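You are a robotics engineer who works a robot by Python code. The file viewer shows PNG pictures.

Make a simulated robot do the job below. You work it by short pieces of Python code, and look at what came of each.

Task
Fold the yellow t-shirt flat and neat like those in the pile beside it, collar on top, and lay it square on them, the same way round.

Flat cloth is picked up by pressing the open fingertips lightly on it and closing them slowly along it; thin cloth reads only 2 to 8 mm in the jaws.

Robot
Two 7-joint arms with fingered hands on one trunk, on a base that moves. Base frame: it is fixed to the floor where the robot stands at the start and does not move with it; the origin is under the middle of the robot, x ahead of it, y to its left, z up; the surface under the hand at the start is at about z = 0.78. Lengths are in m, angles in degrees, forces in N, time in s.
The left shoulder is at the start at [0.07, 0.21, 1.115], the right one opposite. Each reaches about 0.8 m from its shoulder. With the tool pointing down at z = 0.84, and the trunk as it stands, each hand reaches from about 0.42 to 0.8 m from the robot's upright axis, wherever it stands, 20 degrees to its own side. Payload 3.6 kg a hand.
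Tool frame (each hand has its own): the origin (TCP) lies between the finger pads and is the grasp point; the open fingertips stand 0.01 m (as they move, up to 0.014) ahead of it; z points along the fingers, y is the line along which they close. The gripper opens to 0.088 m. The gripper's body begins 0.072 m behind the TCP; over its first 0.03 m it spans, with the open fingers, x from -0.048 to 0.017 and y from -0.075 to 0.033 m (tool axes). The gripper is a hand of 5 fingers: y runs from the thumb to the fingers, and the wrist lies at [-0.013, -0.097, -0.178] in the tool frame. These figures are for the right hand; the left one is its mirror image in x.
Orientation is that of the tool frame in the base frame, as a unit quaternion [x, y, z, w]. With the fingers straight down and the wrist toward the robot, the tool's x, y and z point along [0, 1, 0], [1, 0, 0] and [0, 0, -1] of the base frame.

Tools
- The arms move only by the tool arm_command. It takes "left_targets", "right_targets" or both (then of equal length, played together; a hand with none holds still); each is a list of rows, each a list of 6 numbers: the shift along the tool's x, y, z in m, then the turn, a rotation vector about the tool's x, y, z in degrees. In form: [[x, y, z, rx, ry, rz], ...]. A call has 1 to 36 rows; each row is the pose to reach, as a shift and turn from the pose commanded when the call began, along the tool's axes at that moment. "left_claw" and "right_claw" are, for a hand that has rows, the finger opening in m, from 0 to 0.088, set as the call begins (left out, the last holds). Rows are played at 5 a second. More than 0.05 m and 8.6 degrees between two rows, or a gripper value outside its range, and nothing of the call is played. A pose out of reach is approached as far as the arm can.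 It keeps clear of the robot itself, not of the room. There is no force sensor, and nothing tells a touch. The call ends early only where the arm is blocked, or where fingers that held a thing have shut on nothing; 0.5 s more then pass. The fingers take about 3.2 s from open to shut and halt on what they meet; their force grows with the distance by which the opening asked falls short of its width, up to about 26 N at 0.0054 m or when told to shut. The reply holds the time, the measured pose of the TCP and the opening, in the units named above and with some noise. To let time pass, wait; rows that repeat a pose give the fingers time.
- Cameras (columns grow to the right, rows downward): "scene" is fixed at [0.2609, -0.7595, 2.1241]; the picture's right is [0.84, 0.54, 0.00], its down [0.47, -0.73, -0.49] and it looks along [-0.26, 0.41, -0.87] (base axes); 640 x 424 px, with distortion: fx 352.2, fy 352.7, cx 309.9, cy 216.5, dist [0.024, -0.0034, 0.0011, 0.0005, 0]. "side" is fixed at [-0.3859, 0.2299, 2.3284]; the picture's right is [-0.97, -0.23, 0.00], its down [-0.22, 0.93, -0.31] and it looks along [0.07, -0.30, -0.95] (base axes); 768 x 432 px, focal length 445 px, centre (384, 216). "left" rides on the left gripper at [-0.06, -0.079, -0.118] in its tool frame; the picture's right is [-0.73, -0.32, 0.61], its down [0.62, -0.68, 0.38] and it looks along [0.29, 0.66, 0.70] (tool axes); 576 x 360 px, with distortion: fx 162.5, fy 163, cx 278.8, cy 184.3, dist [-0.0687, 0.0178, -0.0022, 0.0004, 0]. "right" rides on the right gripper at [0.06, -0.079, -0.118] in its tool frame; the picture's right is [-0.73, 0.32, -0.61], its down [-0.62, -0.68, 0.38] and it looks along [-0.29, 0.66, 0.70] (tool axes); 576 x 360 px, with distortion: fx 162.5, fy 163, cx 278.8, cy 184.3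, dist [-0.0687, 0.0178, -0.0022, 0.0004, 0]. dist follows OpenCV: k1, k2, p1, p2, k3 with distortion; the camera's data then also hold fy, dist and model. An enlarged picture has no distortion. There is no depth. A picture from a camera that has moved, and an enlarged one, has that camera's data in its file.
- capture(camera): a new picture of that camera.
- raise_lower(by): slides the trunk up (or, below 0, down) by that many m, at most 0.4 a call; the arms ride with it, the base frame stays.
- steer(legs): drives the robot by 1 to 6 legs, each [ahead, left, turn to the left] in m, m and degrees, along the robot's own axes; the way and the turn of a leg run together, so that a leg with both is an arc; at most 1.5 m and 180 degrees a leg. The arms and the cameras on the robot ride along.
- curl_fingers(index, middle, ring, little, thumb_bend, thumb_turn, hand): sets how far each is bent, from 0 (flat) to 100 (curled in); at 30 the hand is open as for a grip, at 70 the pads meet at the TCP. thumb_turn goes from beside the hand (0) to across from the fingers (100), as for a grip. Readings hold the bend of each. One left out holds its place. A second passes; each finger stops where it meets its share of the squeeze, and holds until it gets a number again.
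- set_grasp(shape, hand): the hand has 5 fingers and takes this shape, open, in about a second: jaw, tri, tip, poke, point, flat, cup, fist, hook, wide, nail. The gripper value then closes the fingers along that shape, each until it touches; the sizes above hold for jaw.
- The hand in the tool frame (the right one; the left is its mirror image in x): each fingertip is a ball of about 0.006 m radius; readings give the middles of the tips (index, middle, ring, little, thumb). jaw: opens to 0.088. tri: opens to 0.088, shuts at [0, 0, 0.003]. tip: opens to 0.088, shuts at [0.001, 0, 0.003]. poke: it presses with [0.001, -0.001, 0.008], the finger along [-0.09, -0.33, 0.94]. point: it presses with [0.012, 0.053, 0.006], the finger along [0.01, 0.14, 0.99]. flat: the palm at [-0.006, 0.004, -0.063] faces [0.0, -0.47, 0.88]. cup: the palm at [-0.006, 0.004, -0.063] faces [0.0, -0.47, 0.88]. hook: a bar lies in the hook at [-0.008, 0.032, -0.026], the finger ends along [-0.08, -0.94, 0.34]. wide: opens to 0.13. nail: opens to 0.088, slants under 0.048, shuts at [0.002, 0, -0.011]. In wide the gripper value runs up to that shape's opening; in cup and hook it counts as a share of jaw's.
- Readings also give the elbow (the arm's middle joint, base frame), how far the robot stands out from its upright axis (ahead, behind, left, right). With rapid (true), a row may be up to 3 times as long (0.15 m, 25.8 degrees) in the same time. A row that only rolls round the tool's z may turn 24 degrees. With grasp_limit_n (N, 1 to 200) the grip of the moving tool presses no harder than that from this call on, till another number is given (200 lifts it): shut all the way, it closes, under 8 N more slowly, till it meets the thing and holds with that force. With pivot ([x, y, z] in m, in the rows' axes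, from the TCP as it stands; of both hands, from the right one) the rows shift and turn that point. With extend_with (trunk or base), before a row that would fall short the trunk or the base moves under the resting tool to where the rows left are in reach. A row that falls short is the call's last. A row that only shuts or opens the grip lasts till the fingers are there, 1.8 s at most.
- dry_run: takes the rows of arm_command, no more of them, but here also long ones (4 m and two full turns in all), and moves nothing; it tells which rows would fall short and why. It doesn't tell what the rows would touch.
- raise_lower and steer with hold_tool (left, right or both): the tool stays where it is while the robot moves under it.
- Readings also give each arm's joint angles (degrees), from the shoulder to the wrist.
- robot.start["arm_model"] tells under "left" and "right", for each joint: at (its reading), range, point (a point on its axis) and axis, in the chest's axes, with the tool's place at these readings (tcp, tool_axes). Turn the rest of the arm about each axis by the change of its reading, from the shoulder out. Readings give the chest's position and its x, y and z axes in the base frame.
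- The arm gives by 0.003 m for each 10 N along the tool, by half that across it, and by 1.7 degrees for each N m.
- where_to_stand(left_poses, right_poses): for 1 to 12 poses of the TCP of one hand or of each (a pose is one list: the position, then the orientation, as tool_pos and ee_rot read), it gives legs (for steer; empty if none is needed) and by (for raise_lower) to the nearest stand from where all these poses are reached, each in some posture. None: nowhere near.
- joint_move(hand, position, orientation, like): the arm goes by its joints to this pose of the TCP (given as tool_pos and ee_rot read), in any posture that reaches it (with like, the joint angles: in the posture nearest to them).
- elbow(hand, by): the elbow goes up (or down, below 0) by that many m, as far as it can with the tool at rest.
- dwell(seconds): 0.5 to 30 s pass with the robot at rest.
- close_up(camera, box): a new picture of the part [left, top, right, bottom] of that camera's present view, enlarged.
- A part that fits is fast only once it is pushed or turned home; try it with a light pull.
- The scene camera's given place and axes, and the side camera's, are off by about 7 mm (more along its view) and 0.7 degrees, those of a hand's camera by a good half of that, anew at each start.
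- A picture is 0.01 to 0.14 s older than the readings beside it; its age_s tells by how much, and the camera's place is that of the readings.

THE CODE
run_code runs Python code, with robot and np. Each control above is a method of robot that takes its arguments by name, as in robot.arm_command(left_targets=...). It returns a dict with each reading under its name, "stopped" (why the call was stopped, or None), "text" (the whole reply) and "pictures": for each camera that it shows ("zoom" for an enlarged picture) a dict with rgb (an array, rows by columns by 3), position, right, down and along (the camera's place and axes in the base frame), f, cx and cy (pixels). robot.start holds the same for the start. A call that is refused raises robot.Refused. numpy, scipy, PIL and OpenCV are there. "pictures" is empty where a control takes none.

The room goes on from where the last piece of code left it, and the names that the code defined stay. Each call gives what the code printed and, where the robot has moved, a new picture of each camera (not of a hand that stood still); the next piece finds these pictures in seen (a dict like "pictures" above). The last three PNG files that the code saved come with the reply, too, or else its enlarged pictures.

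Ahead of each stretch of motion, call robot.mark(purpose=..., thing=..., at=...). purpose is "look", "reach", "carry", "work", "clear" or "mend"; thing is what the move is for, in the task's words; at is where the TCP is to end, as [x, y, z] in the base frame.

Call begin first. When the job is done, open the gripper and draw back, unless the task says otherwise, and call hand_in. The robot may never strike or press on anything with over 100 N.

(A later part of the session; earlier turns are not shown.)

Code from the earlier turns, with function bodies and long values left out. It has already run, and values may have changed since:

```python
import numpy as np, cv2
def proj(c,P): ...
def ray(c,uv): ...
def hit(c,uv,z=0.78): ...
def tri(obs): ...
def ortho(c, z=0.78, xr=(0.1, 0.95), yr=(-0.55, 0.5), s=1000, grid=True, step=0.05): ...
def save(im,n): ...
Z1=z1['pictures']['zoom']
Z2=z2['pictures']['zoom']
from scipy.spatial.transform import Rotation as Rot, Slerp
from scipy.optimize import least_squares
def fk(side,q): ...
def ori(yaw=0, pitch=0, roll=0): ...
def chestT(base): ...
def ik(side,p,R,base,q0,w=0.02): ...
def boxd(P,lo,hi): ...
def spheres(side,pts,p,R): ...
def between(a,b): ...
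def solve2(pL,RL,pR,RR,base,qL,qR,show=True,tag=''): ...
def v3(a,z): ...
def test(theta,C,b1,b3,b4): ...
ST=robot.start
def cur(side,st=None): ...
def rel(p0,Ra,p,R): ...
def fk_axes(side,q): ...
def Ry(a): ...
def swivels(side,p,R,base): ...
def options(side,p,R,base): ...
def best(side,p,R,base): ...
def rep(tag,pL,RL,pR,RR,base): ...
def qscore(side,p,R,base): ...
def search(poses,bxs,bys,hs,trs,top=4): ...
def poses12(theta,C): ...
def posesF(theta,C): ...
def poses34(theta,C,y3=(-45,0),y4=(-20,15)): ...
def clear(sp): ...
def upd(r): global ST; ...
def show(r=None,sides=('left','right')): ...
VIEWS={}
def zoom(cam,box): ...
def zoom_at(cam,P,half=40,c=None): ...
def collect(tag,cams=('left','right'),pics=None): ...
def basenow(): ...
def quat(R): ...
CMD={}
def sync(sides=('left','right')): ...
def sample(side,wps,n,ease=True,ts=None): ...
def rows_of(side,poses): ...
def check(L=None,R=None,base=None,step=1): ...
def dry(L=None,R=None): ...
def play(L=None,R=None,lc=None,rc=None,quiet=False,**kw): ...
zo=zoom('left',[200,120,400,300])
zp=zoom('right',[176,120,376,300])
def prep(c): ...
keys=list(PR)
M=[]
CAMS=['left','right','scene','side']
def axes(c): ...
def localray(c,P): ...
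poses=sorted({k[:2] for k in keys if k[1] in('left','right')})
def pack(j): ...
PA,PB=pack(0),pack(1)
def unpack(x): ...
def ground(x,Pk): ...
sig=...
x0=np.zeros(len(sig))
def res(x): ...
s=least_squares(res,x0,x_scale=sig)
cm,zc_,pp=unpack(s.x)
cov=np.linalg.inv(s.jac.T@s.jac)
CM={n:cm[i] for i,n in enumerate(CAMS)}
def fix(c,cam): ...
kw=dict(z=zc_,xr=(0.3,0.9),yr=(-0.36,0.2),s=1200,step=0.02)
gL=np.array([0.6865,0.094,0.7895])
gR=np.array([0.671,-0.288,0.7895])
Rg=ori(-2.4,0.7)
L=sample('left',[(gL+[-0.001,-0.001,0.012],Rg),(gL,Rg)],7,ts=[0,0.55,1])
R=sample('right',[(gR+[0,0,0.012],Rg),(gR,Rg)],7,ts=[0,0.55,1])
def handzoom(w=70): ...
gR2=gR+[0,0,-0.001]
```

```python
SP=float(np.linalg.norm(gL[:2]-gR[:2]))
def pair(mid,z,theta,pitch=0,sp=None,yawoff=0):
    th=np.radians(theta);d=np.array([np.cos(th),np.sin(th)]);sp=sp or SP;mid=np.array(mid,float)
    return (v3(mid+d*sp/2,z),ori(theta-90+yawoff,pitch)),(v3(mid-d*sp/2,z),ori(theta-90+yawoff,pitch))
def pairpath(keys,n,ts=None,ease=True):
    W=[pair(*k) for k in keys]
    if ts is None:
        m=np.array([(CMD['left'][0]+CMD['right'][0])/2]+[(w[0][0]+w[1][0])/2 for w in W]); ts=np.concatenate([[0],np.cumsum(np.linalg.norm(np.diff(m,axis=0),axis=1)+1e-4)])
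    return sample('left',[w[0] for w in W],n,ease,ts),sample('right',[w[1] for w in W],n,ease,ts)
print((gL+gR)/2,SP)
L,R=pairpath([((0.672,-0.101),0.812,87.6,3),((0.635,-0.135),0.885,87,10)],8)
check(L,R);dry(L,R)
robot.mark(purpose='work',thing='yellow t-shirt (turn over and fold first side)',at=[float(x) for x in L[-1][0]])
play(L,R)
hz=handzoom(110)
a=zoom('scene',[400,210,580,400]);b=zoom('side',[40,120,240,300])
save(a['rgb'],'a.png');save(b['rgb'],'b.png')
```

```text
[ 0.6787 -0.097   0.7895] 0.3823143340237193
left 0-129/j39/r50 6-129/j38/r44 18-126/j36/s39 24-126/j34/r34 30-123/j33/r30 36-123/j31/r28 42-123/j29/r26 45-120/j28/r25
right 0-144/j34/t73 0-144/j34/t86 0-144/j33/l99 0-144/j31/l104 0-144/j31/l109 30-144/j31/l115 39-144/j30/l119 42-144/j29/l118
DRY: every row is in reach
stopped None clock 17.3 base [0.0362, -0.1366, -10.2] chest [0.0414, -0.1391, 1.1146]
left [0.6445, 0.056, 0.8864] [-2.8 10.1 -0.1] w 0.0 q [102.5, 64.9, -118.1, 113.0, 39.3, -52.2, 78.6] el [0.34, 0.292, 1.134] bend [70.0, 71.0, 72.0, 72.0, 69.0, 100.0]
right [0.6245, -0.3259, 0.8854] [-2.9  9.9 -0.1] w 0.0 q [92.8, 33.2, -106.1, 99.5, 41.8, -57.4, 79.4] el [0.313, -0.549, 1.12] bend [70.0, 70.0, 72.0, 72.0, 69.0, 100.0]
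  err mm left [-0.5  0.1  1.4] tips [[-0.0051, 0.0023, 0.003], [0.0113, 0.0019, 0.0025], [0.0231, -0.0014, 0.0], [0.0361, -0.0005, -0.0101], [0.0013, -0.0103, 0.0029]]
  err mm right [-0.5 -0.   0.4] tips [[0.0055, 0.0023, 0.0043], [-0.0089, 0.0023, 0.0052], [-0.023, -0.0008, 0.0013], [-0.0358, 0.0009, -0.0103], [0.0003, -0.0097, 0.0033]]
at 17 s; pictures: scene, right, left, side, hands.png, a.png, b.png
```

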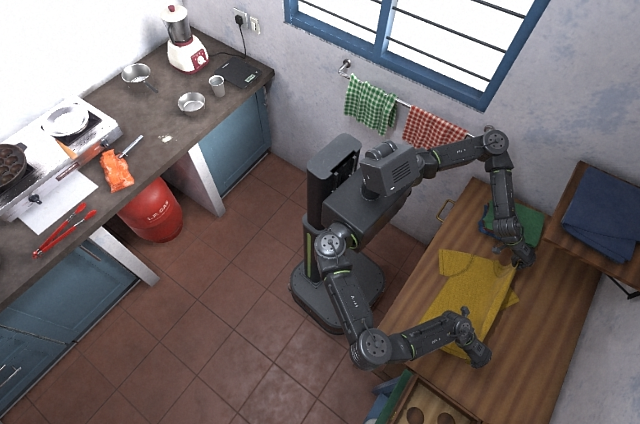

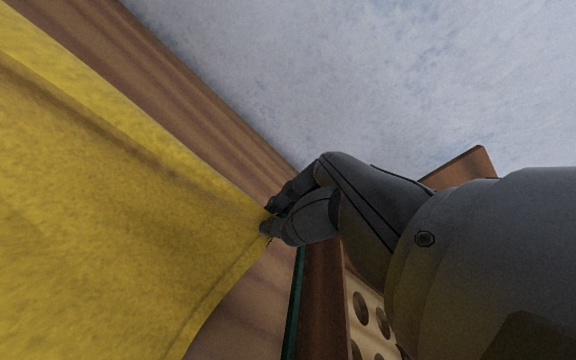

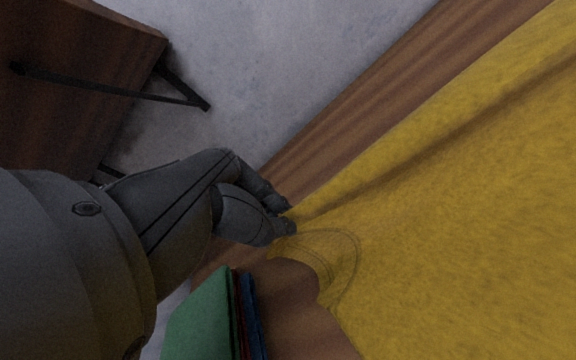

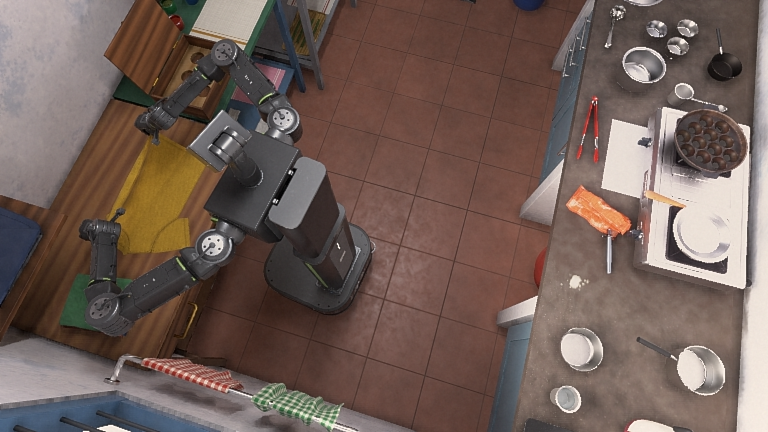

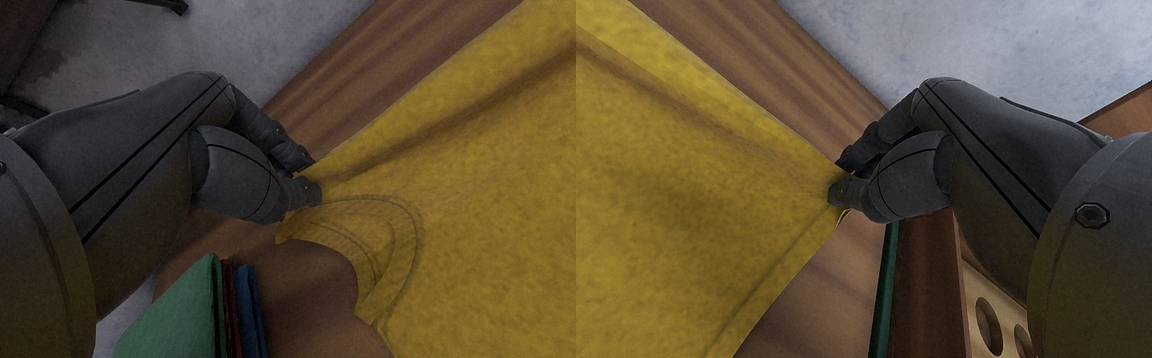

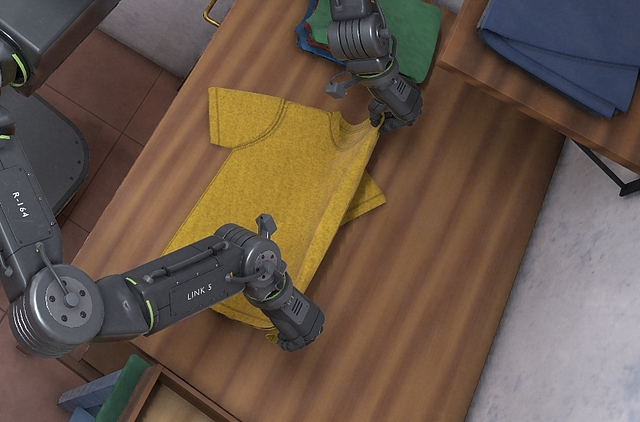

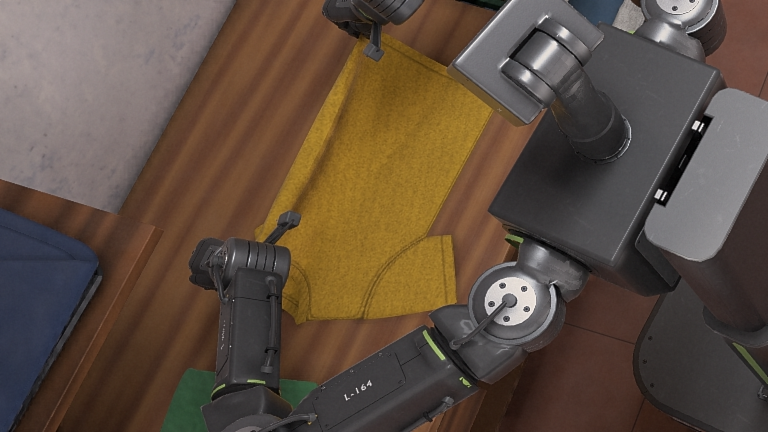

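```python
a=zoom('scene',[435,335,500,378]);b=zoom('right',[170,200,330,300]);c=zoom('side',[125,115,205,160])
```

```text
at 17 s; pictures: 074_zoom.png, 075_zoom.png, 076_zoom.png
```

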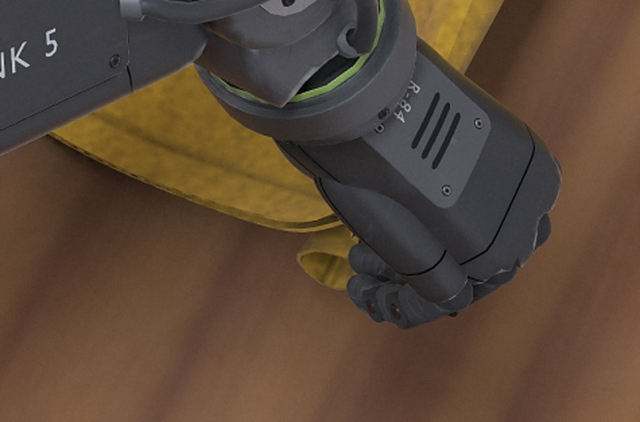

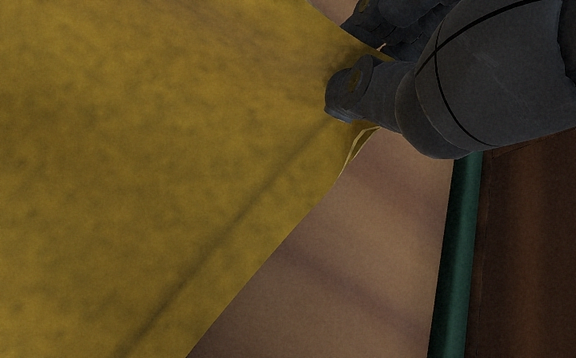

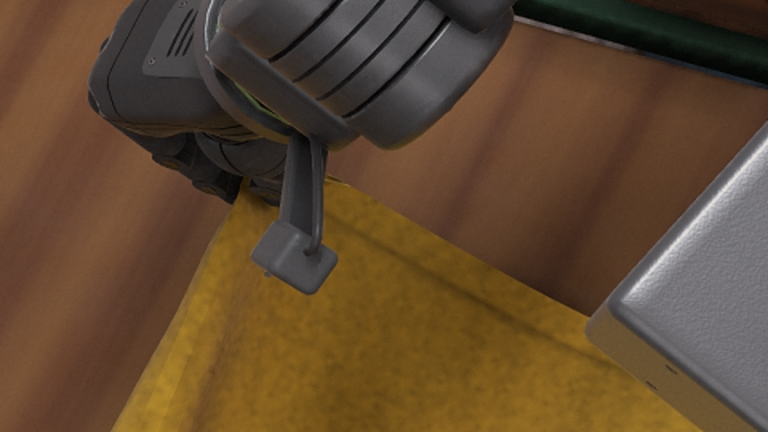

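```python
SP2=SP+0.003
up=[((0.625,-0.205),0.945,84,14,SP2),((0.675,-0.245),1.04,79,18,SP2),((0.755,-0.25),1.125,75,20,SP2)]
th=np.radians(75);nn=np.array([np.sin(th),-np.cos(th)]);m0=np.array([0.755,-0.25])
down=[(m0-nn*0.10,1.03,75,20,SP2),(m0-nn*0.2,0.93,75,20,SP2),(m0-nn*0.33,0.797,75,15,SP2)]
L,R=pairpath(up+down,30,ease=False)
check(L,R);dry(L,R)
b=basenow()
for bb in ((b[0],b[1],b[2],0.06),(b[0],b[1],b[2],0.12),(b[0]-0.05,b[1],b[2],0.06)):
    print(bb);check(L[12:],R[12:],bb,2)
```

```text
left 51-123/j27/r33 54-123/j25/s36 60-126/j24/s36 63-126/j25/s32 63-129/j25/s31 63-132/j27/s37 60-132/j29/s35 54-135/j31/s30 48-135/j32/s23 39-138/j34/s17 24-138/j35/s23 6-141/j36/s25 9-138/j37/s24 24-138/j37/s19 33-135/j36/s11 39-135/j35/s9 42-132/j34/s7 42-129/j33/s13 42-126/j32/s15 42-126/j31/s16 42-123/j26/s24 39-120/j22/r32 36-120/j19/r24 30-117/j16/r17 27-117/j13/r11 18-117/j11/r6 9-117/j9/r1 0-114/j8/r-3 0-117/j7/r-6 0-117/j7/r-9
right 48-141/j29/l107 51-138/j29/l100 54-135/j28/l91 57-135/j28/l84 57-135/j28/l75 60-135/j28/l64 60-135/j27/l52 63-135/j28/l44 63-138/j28/l39 60-141/j28/l44 60-141/j29/l56 57-144/j29/l66 57-144/j29/l64 63-141/j28/l56 69-141/j27/l51 72-141/j25/l58 78-138/j22/l75 81-138/j21/l93 84-135/j20/l111 87-135/j18/l129 90-135/j15/l134 93-135/j13/l120 99-132/j10/l106 102-132/j8/l94 108-132/j5/l86 117-129/j3/l82 129-129/j0/l83 0-3/j1/l90 0-15/j2/t90 0-24/j2/t71
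DRY: right hand would fall short: row 28, 29, 30 (row 28: joint 3, 4, 6 at its end (1 is at the shoulder); short by 0.01 m and 1.0 degrees; another posture of the arm reaches the last pose; with extend_with the robot looks for a place from which the rows are in reach)
(0.0384, -0.1391, np.float64(-10.037851083556486), 0.06)
left 0-138/j39/s32 9-135/j38/s17 21-132/j36/s7 18-129/j34/s15 6-126/j28/s24 0-123/j22/r31 0-120/j18/r19 0-120/j16/r10 0-123/j15/r4
right 45-141/j29/l64 57-141/j27/l51 66-138/j23/l75 72-135/j19/l111 78-132/j14/l134 0-132/j8/l106 0-129/j6/l86 0-48/j10/l83 0-54/j11/t90
(0.0384, -0.1391, np.float64(-10.037851083556486), 0.12)
left 0-138/j42/s42 0-135/j41/s24 0-132/j39/s7 0-129/j36/s15 0-129/j32/s24 0-126/j28/r45 0-126/j26/r34 0-129/j25/r25 0-129/j25/r20
right 0-141/j31/l64 0-138/j28/l51 0-138/j23/l75 0-135/j18/l111 0-132/j13/l134 0-132/j13/l106 0-129/j18/l86 0-90/j19/l83 0-81/j21/t90
(-0.011600000000000006, -0.1391, np.float64(-10.037851083556486), 0.06)
left 0-141/j43/s48 0-138/j42/s27 0-135/j40/s7 0-132/j39/s15 0-129/j38/s24 0-126/j34/r49 0-126/j29/r35 0-126/j26/r24 0-126/j24/r17
right 0-144/j34/l64 0-144/j31/l51 42-141/j27/l75 51-138/j23/l111 0-138/j20/l134 0-135/j15/l106 0-132/j10/l86 0-132/j11/l83 0-129/j17/t90
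at 17 s; pictures: scene, side
```

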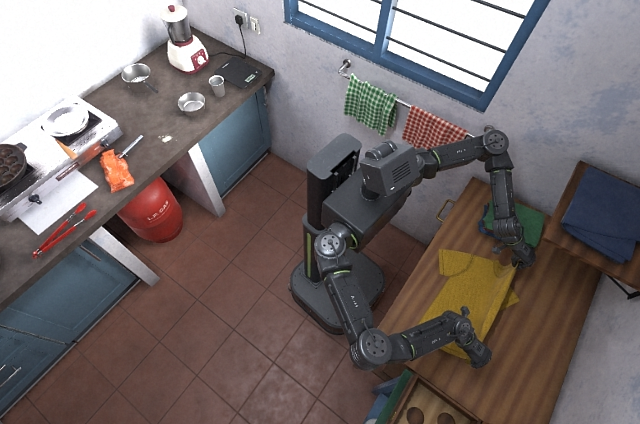

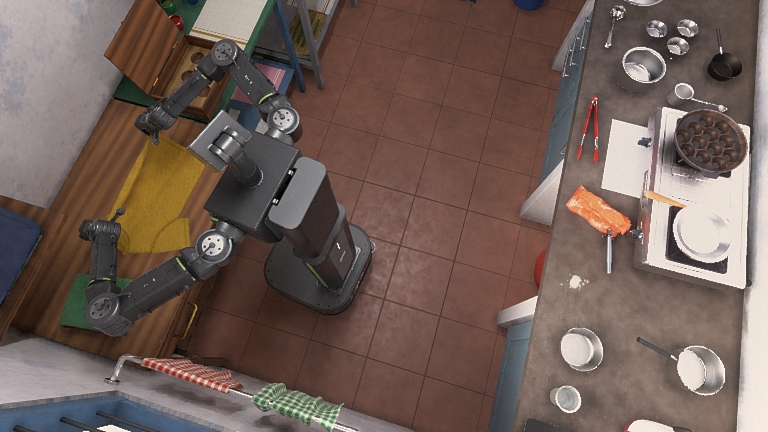

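```python
L,R=pairpath([((0.625,-0.195),0.925,85,12,SP2,3),((0.635,-0.228),0.955,82,14,SP2,7)],7)
check(L,R)
b=basenow()
for dz in (0.03,0.06,0.09,0.12):
    l,r_=pair((0.635,-0.228),0.955+dz,82,14,SP2,7); check([l],[r_],(b[0],b[1],b[2],dz))
robot.mark(purpose='work',thing='yellow t-shirt (turn over and fold first side)',at=[0.805,-0.065,1.125])
play(L,R)
r=upd(robot.raise_lower(by=0.12)); show()
for s_ in CMD: CMD[s_]=(CMD[s_][0]+[0,0,0.12],CMD[s_][1])
print(CMD['left'][0],CMD['right'][0])
L,R=pairpath([((0.69,-0.247),1.105,78,17,SP2,11),((0.755,-0.255),1.125,75,18,SP2,14)],8)
check(L,R);dry(L,R)
```

```text
left 48-123/j28/r28 54-123/j26/r35 60-123/j24/s40 66-126/j23/s41 72-129/j22/s44 72-132/j21/s45 75-132/j21/s48
right 45-141/j30/l112 45-141/j29/l105 45-138/j30/l101 48-138/j31/l90 45-135/j31/l81 45-132/j33/l75 45-132/j34/l71
left 75-132/j21/s39
right 45-132/j34/l71
left 75-132/j21/s38
right 45-132/j34/l71
left 75-132/j21/s38
right 45-132/j34/l72
left 75-132/j21/s39
right 45-132/j34/l80
stopped None clock 19.4 base [0.0362, -0.1366, -10.2] chest [0.0413, -0.14, 1.1151]
left [0.6614, -0.0388, 0.9558] [-1.1 14.1  0.1] w 0.0 q [106.9, 49.7, -112.8, 111.3, 43.8, -64.6, 86.3] el [0.391, 0.232, 1.168] bend [70.0, 71.0, 72.0, 72.0, 69.0, 100.0]
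right [0.6081, -0.4191, 0.956] [-0.9 13.6  0. ] w 0.0 q [100.4, 50.5, -104.8, 106.5, 49.1, -51.2, 65.3] el [0.243, -0.612, 1.147] bend [70.0, 70.0, 72.0, 72.0, 69.0, 100.0]
  err mm left [-0.4 -1.6  0.8] tips [[-0.0051, 0.0023, 0.003], [0.0094, 0.0017, 0.004], [0.0231, -0.0014, 0.0], [0.0361, -0.0005, -0.0101], [0.0013, -0.0103, 0.0029]]
  err mm right [-0.1 -0.3  1. ] tips [[0.0062, 0.0033, 0.0036], [-0.0089, 0.0023, 0.0052], [-0.023, -0.0008, 0.0013], [-0.0358, 0.0009, -0.0103], [0.0003, -0.0097, 0.0033]]
stopped None clock 21.8 base [0.0362, -0.1366, -10.2] chest [0.0419, -0.14, 1.2349]
left [0.6609, -0.0387, 1.0757] [-1.2 14.1  0.2] w 0.0 q [107.3, 49.7, -113.3, 111.6, 43.8, -64.5, 86.6] el [0.39, 0.232, 1.289] bend [70.0, 71.0, 72.0, 72.0, 69.0, 100.0]
right [0.6081, -0.4194, 1.0745] [-0.9 13.6  0. ] w 0.0 q [101.2, 50.4, -105.9, 106.6, 49.1, -50.8, 65.9] el [0.243, -0.611, 1.269] bend [70.0, 70.0, 72.0, 72.0, 69.0, 100.0]
[ 0.6618 -0.0372  1.075 ] [ 0.6082 -0.4188  1.075 ]
left 72-132/j22/s44 69-135/j23/s51 63-135/j25/s58 57-138/j26/s62 45-138/j28/s59 0-141/j30/s54 0-141/j32/s52 0-141/j33/s52
right 42-132/j34/l76 39-132/j34/l71 36-132/j35/l67 30-135/j36/l63 24-135/j37/l61 18-135/j38/l60 6-138/j39/l62 0-138/j40/l64
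DRY: every row is in reach
at 22 s; pictures: scene, right, left, side
```

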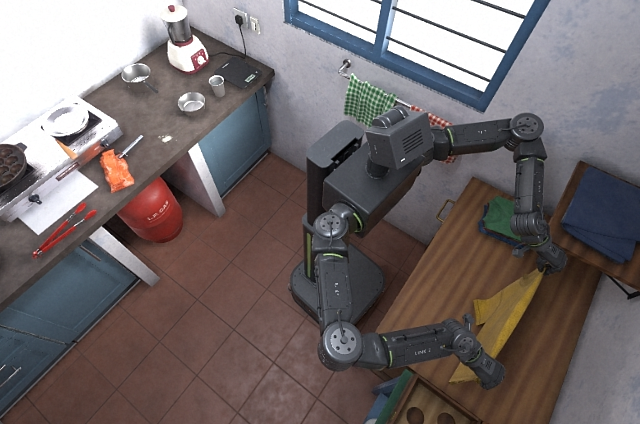

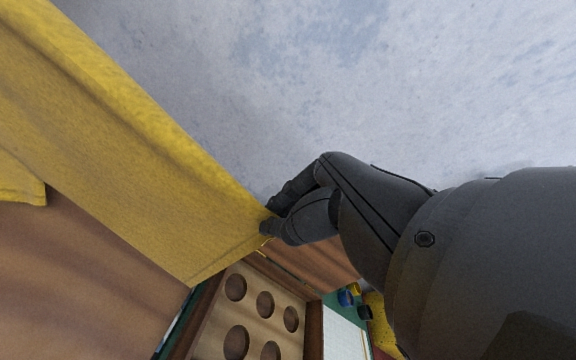

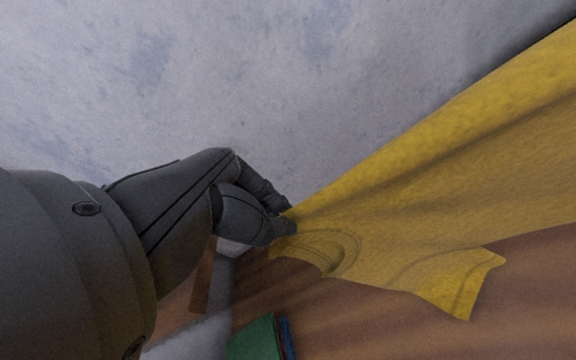

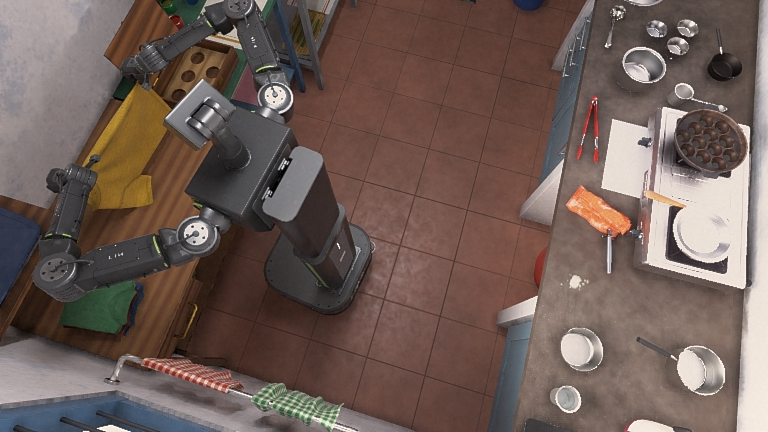

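```python
L,R=pairpath([((0.69,-0.24),1.108,78,17,SP2,11),((0.755,-0.247),1.128,75,18,SP2,14)],9)
play(L,R)
a=zoom('scene',[430,230,610,424]);b=zoom('side',[10,50,210,230]);c=zoom('left',[250,150,576,360]);d_=zoom('right',[0,130,330,340])
save(a['rgb'],'a.png');save(b['rgb'],'b.png');save(np.hstack([c['rgb'],d_['rgb']]),'c.png')
```

```text
stopped None clock 25.4 base [0.0362, -0.1366, -10.2] chest [0.0425, -0.1402, 1.2357]
left [0.8045, -0.0612, 1.1289] [-1.2 17.9 -0.1] w 0.0 q [104.7, 31.9, -109.5, 71.1, 56.6, -49.9, 66.3] el [0.432, 0.146, 1.296] bend [70.0, 71.0, 72.0, 72.0, 69.0, 100.0]
right [0.7053, -0.4336, 1.1284] [-0.7 17.8 -0.1] w 0.0 q [101.6, 38.7, -101.9, 81.2, 60.3, -43.6, 50.2] el [0.29, -0.57, 1.282] bend [70.0, 70.0, 72.0, 72.0, 69.0, 100.0]
  err mm left [-0.4 -0.3  0.9] tips [[-0.006, 0.0026, 0.0049], [0.0094, 0.0017, 0.004], [0.0231, -0.0014, 0.0], [0.0361, -0.0005, -0.0101], [0.0013, -0.0103, 0.0029]]
  err mm right [ 0.2 -0.5  0.4] tips [[0.0062, 0.0033, 0.0036], [-0.0089, 0.0023, 0.0052], [-0.023, -0.0008, 0.0013], [-0.0358, 0.0009, -0.0103], [0.0003, -0.0097, 0.0033]]
at 26 s; pictures: scene, right, left, side, a.png, b.png, c.png
```

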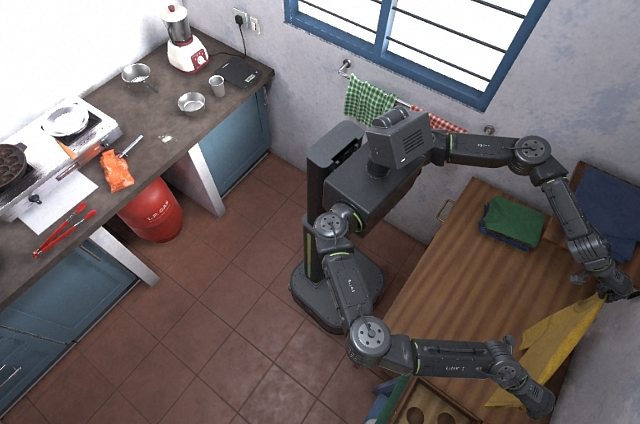

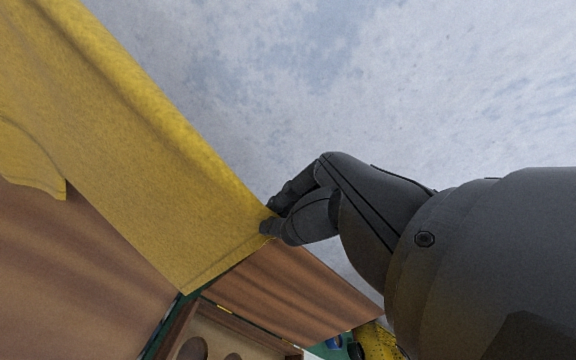

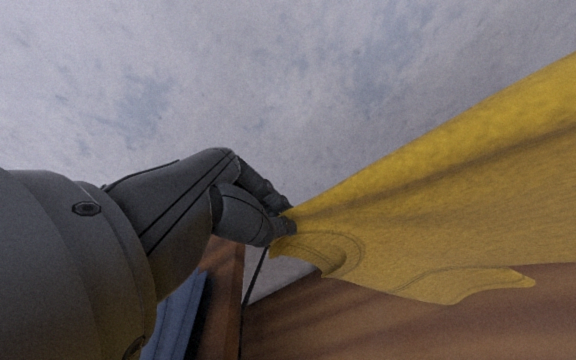

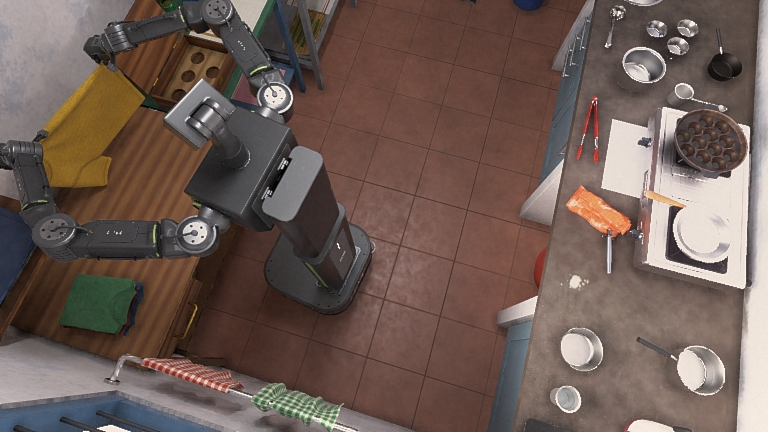

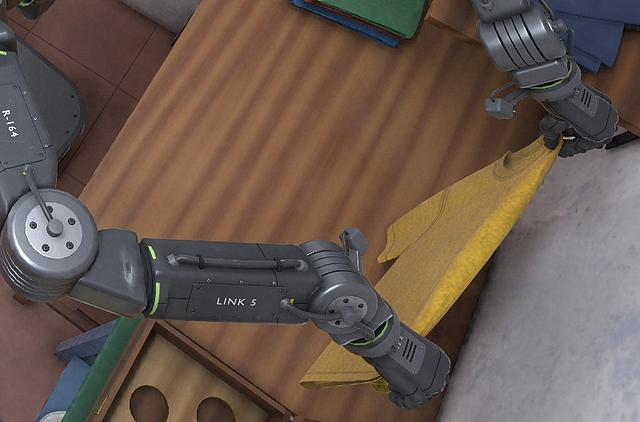

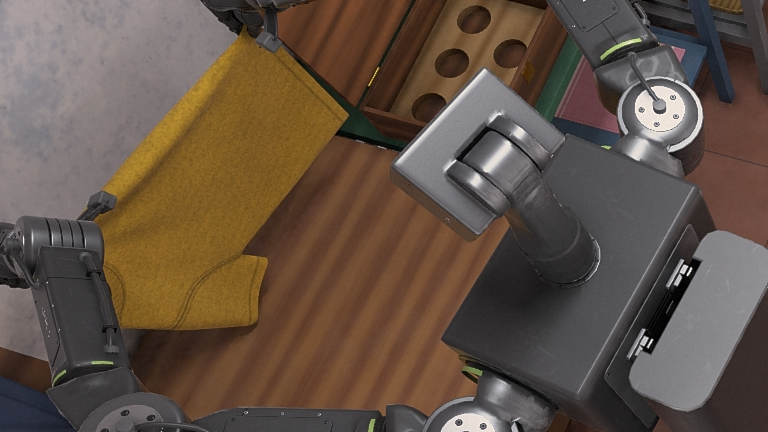

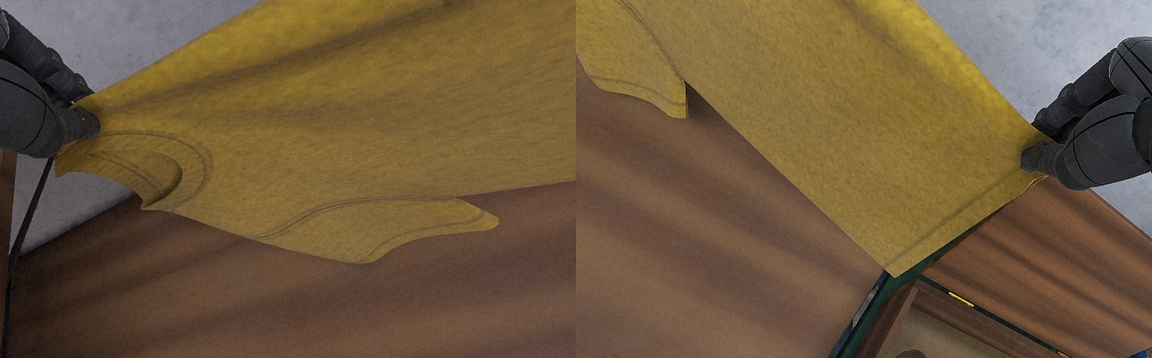

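```python
A_,B_,C_,D_=fix(a,'scene'),fix(b,'side'),fix(c,'left'),fix(d_,'right')
print('sleeve top tip',tri([(A_,(388,229)),(B_,(257,324)),(C_,(376,262))]))
print('sleeve low tip',tri([(A_,(379,262)),(B_,(267,258)),(C_,(499,224)),(D_,(687-576,117))]))
print('hem corner',tri([(A_,(300,384)),(B_,(349,115)),(D_,(893-576,278))]))
print('armpit',tri([(B_,(242,254)),(D_,(686-576,80))]))
m0=np.array([0.755,-0.247])
down=[(m0-nn*0.03+[0,-0.003],1.108,75,18,SP2,14),(m0-nn*0.125+[0,-0.008],1.03,75,15,SP2,18),(m0-nn*0.235+[0,-0.008],0.92,75,12,SP2,14),(m0-nn*0.335+[0,-0.008],0.80,75,12,SP2,5)]
L,R=pairpath(down,30)
check(L,R);dry(L,R);print(L[-1][0],R[-1][0])
```

```text
sleeve top tip (array([ 0.766 , -0.1304,  0.7899]), [0.0074167282388084, 0.005258164259794679, 0.007184509189931779])
sleeve low tip (array([ 0.7498, -0.2144,  0.8493]), [0.004317890628611957, 0.0014350013696685295, 0.003971646598082164, 0.0009692900702179589])
hem corner (array([ 0.6908, -0.4545,  0.896 ]), [0.0028885602996503164, 0.0005114985647727162, 0.0024060547085403114])
armpit (array([ 0.7603, -0.2016,  0.8856]), [0.000622903646462673, 0.0006229036464625507])
left 0-141/j32/s50 0-141/j32/s48 0-141/j31/s47 0-138/j30/s45 0-138/j29/s44 36-138/j28/s43 45-138/j26/s44 51-138/j25/s48 54-135/j24/s46 60-135/j23/s44 63-135/j21/s41 63-132/j21/s38 63-132/j20/s34 60-132/j20/s33 57-129/j19/s37 48-129/j18/s44 0-129/j18/s53 0-129/j17/r62 0-126/j17/r56 0-126/j16/r50 0-126/j17/r45 0-126/j17/r40 0-126/j17/r37 0-126/j18/r33 0-126/j21/r31 0-126/j22/r29 0-129/j22/r27 0-129/j23/r26 0-129/j24/r25 0-129/j24/r25
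right 6-138/j39/l66 12-138/j38/l62 15-138/j38/l59 18-135/j37/l56 21-135/j37/l56 24-135/j37/l57 27-135/j36/l60 27-132/j36/l66 30-132/j36/l74 30-132/j35/l84 30-129/j32/l96 27-129/j30/l110 27-129/j27/l123 24-129/j25/l137 21-129/j23/l143 15-129/j21/l132 3-126/j19/l121 0-126/j18/l110 0-126/j17/l101 0-126/j17/l93 0-126/j16/l88 0-126/j15/l84 0-126/j16/l84 0-126/j16/l85 0-126/j17/l88 0-123/j17/l93 0-123/j18/l98 0-123/j19/t90 0-123/j20/t82 0-114/j20/t75
DRY: every row is in reach
[0.4813 0.0178 0.8   ] [ 0.3816 -0.3544  0.8   ]
at 26 s; pictures: scene, side
```

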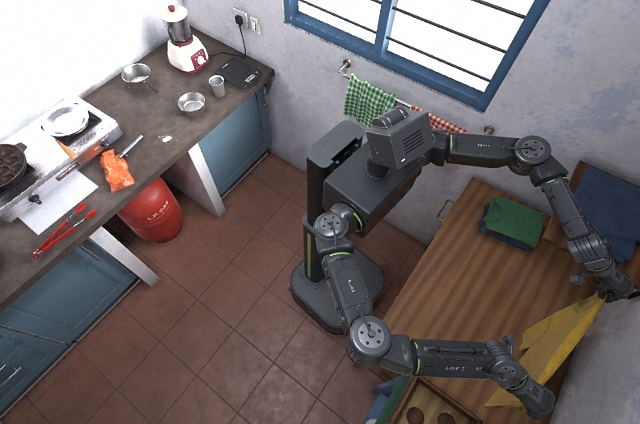

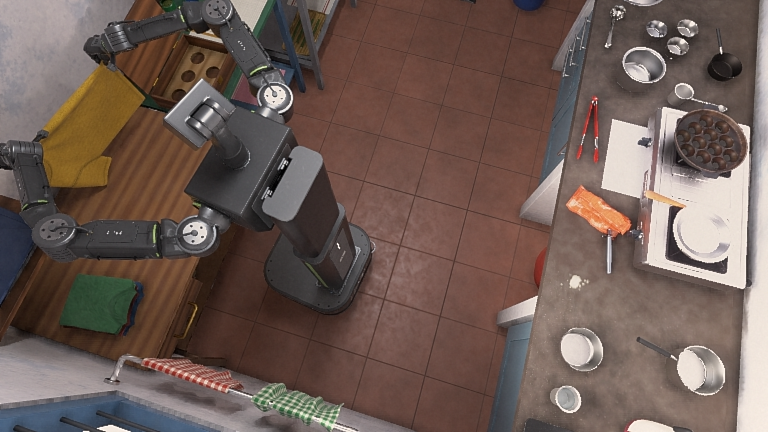

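```python
m1=m0+nn*0.04+[0,0.004]
def lay(s,z,p,yo,dy=0): return (m1-nn*s+[0,dy],z,75,p,SP2,yo)
keys=[lay(0.0,1.142,18,14),lay(0.04,1.122,18,14,-0.003),lay(0.09,1.092,17,16,-0.007),lay(0.17,1.022,15,18,-0.012),lay(0.285,0.895,12,13,-0.012)]
L,R=pairpath(keys,26,ts=[0,0.07,0.125,0.185,0.29,0.46])
check(L,R);dry(L,R)
robot.mark(purpose='work',thing='yellow t-shirt (lay face down, first side folded in)',at=[0.49,0.015,0.8])
play(L,R)
a=zoom('scene',[400,220,600,424]);b=zoom('side',[30,70,230,280])
save(a['rgb'],'a.png');save(b['rgb'],'b.png')
```

```text
left 0-141/j33/s55 0-141/j34/s58 0-144/j35/s61 0-144/j36/s63 0-144/j36/s64 0-144/j35/s62 0-141/j34/s55 0-141/j33/s48 0-141/j32/s46 0-138/j30/s46 36-138/j28/s43 45-138/j26/s44 54-138/j25/s48 57-135/j24/s45 60-135/j22/s42 63-135/j21/s39 60-132/j20/s35 57-132/j20/s34 51-132/j19/s38 0-129/j19/s45 0-129/j18/s55 0-129/j18/s65 0-129/j17/r61 0-129/j17/r58 0-126/j17/r54 0-126/j17/r52
right 0-138/j40/l73 0-141/j41/l76 0-141/j41/l78 0-141/j41/l80 0-141/j41/l80 0-141/j41/l79 0-141/j41/l72 0-138/j40/l65 9-138/j39/l59 18-135/j38/l55 24-135/j38/l55 27-135/j37/l59 27-132/j37/l67 27-132/j36/l77 27-132/j34/l91 27-129/j31/l105 24-129/j28/l120 21-129/j26/l134 15-129/j24/l140 6-129/j22/l128 0-129/j21/l118 0-126/j20/l108 0-126/j19/l100 0-126/j19/l93 0-126/j18/l87 0-126/j18/l84
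DRY: every row is in reach
stopped None clock 31.9 base [0.0362, -0.1366, -10.2] chest [0.041, -0.1398, 1.2343]
left [0.5673, -0.0051, 0.8957] [-1.9 12.3 -0.1] w 0.0 q [85.2, 55.1, -122.9, 120.9, 10.5, -65.0, 108.3] el [0.375, 0.256, 1.202] bend [70.0, 71.0, 72.0, 72.0, 69.0, 100.0]
right [0.468, -0.3788, 0.8956] [-1.9 11.8  0.1] w 0.0 q [73.4, 55.6, -110.8, 126.2, 6.7, -61.5, 93.8] el [0.211, -0.625, 1.168] bend [70.0, 70.0, 72.0, 72.0, 69.0, 100.0]
  err mm left [-0.9  0.4  0.7] tips [[-0.006, 0.0026, 0.0049], [0.0094, 0.0017, 0.004], [0.0231, -0.0014, 0.0], [0.0361, -0.0005, -0.0101], [0.0007, -0.0102, 0.0028]]
  err mm right [-0.5 -1.1  0.6] tips [[0.0062, 0.0033, 0.0036], [-0.0089, 0.0023, 0.0052], [-0.023, -0.0008, 0.0013], [-0.0358, 0.0009, -0.0103], [0.0003, -0.0097, 0.0033]]
at 32 s; pictures: scene, right, left, side, a.png, b.png
```

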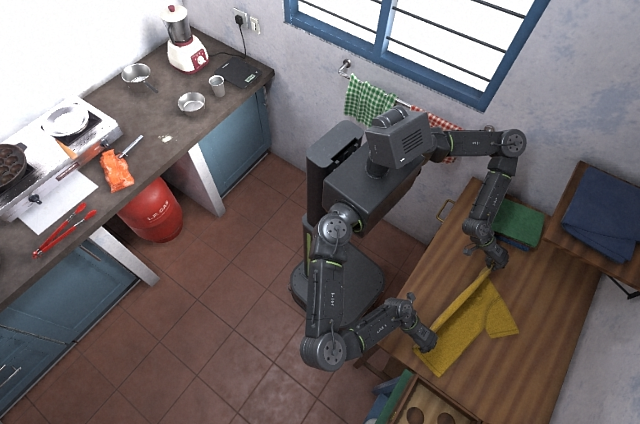

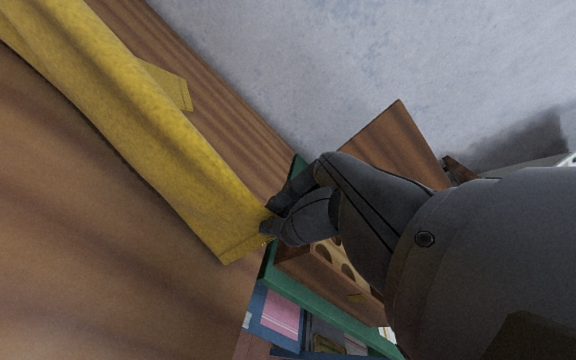

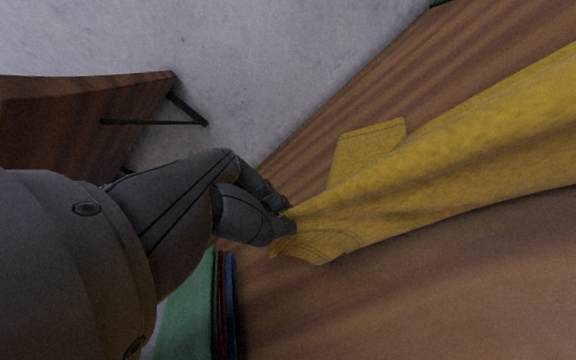

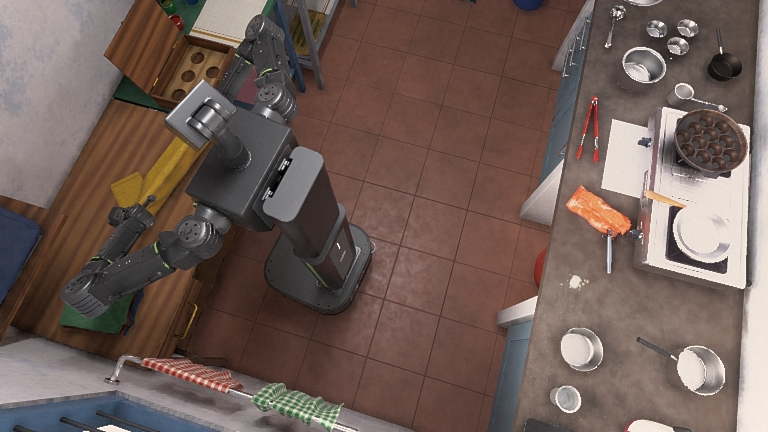

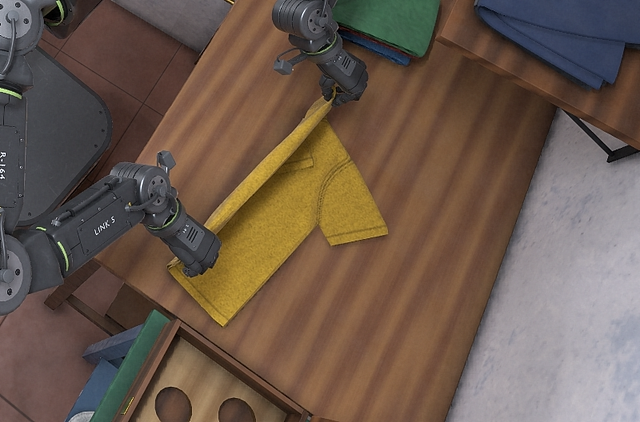

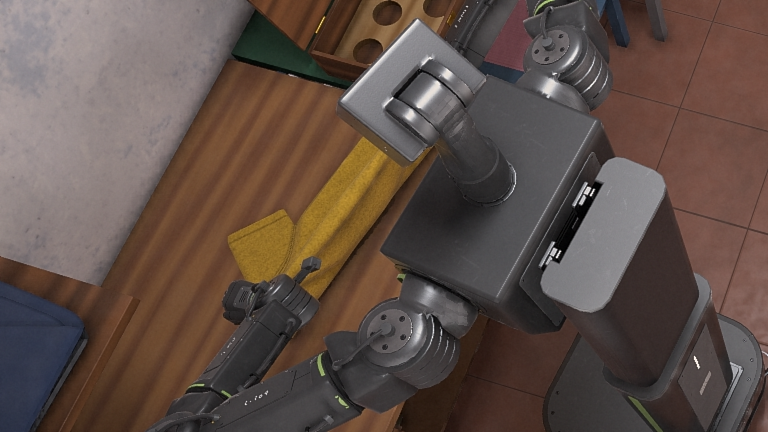

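```python
A_=fix(a,'scene')
a2=zoom('scene',[405,255,530,390]);save(a2['rgb'],'a.png')
kw=dict(z=0.783,xr=(0.3,0.85),yr=(-0.5,0.15),s=1400,step=0.05)
save(ortho(fix(a2,'scene'),**kw),'c.png')
for n_,uv in (('slv top',(388,234)),('slv low',(331,245)),('armpit',(318,222)),('hem corner',(222,326))): print(n_,hit(A_,uv,0.784))
save(zoom('right',[0,0,320,280])['rgb'],'b.png')
```

```text
slv top [ 0.7557 -0.1303  0.784 ]
slv low [ 0.6783 -0.2031  0.784 ]
armpit [ 0.6457 -0.1776  0.784 ]
hem corner [ 0.5709 -0.4277  0.784 ]
at 32 s; pictures: a.png, c.png, b.png
```

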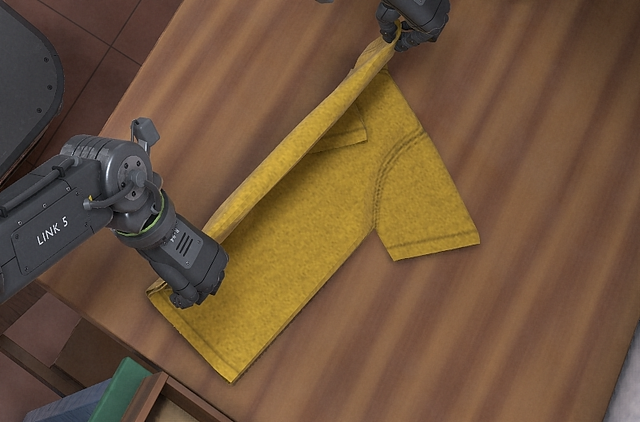

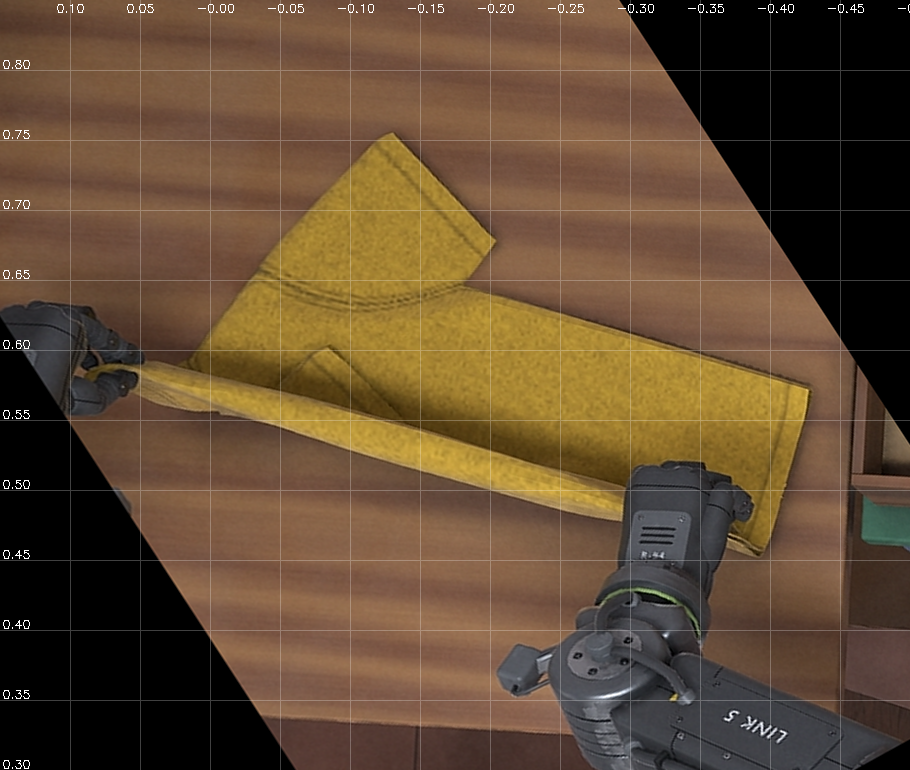

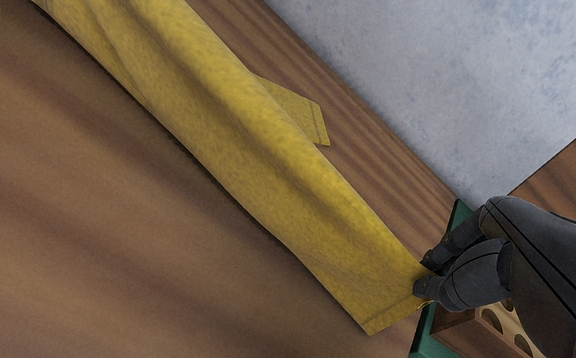

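```python
mnow=(CMD['left'][0]+CMD['right'][0])[:2]/2
th=np.radians(74);n2=np.array([np.sin(th),-np.cos(th)])
keys=[(mnow-n2*0.06,0.852,74.5,18,SP2,10),(mnow-n2*0.10,0.815,74,24,SP2,6),(mnow-n2*0.111,0.803,74,26,SP,5)]
L,R=pairpath(keys,14)
check(L,R);dry(L,R);print(L[-1][0],R[-1][0])
```

```text
left 0-126/j17/r49 0-126/j16/r46 0-126/j15/r42 0-126/j18/r38 0-126/j20/r34 0-126/j20/r31 0-126/j20/r28 0-126/j20/r24 0-129/j20/r22 0-129/j21/r19 0-129/j22/r18 0-132/j23/r18 0-132/j24/r18 0-135/j25/r18
right 0-126/j18/l83 0-126/j17/l83 0-126/j16/l84 0-126/j16/l86 0-126/j15/l89 0-123/j15/l93 0-123/j15/l99 0-108/j15/l106 0-96/j16/t109 0-87/j17/t101 0-81/j18/t93 0-78/j19/t85 0-72/j21/t79 0-69/j22/t74
DRY: every row is in reach
[0.4643 0.0228 0.803 ] [ 0.359  -0.3447  0.803 ]
at 32 s; pictures: scene, side
```

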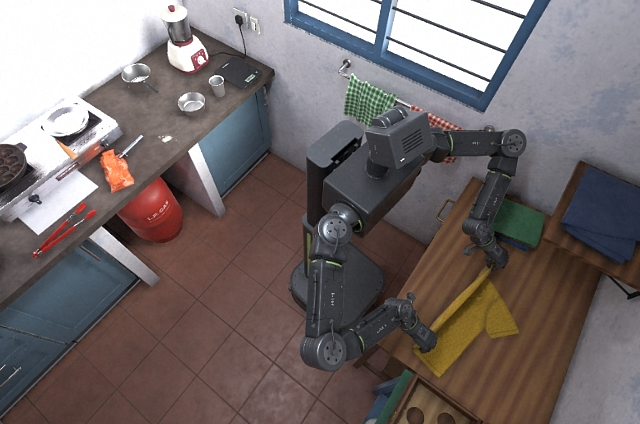

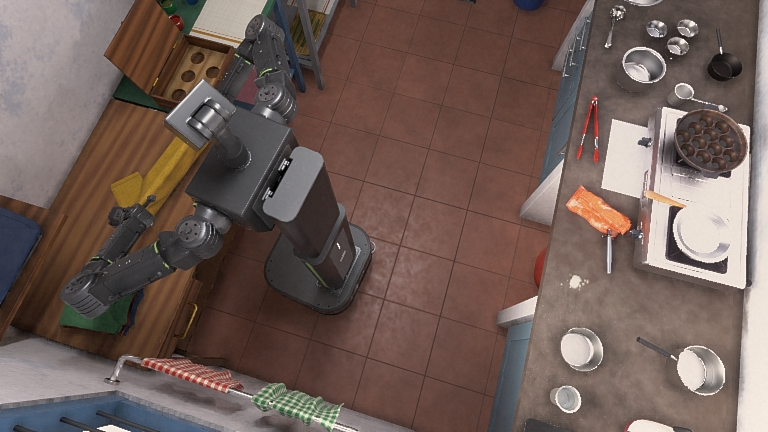

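```python
play(L,R)
a=zoom('scene',[385,235,530,390]);save(a['rgb'],'a.png')
hz=handzoom(120)
save(ortho(fix(a,'scene'),**kw),'c.png')
```

```text
stopped None clock 35.8 base [0.0362, -0.1366, -10.2] chest [0.0398, -0.1394, 1.2345]
left [0.4637, 0.0234, 0.8037] [-10.9  26.2  -0. ] w 0.0 q [50.2, 61.1, -118.5, 119.6, -40.3, -70.3, 121.8] el [0.308, 0.287, 1.115] bend [69.0, 71.0, 72.0, 72.0, 69.0, 100.0]
right [0.358, -0.3461, 0.8035] [-10.8  26.   -0.3] w 0.0 q [25.9, 49.9, -96.7, 122.8, -42.8, -80.9, 105.0] el [0.124, -0.588, 1.035] bend [70.0, 70.0, 72.0, 72.0, 69.0, 100.0]
  err mm left [-0.6  0.6  0.7] tips [[-0.0057, 0.0032, 0.0034], [0.0094, 0.0017, 0.004], [0.0231, -0.0014, 0.0], [0.0361, -0.0005, -0.0101], [0.0007, -0.0102, 0.0028]]
  err mm right [-1.  -1.4  0.5] tips [[0.0062, 0.0033, 0.0036], [-0.0089, 0.0023, 0.0052], [-0.023, -0.0008, 0.0013], [-0.0358, 0.0009, -0.0103], [0.0003, -0.0097, 0.0033]]
at 36 s; pictures: scene, right, left, side, a.png, hands.png, c.png
```

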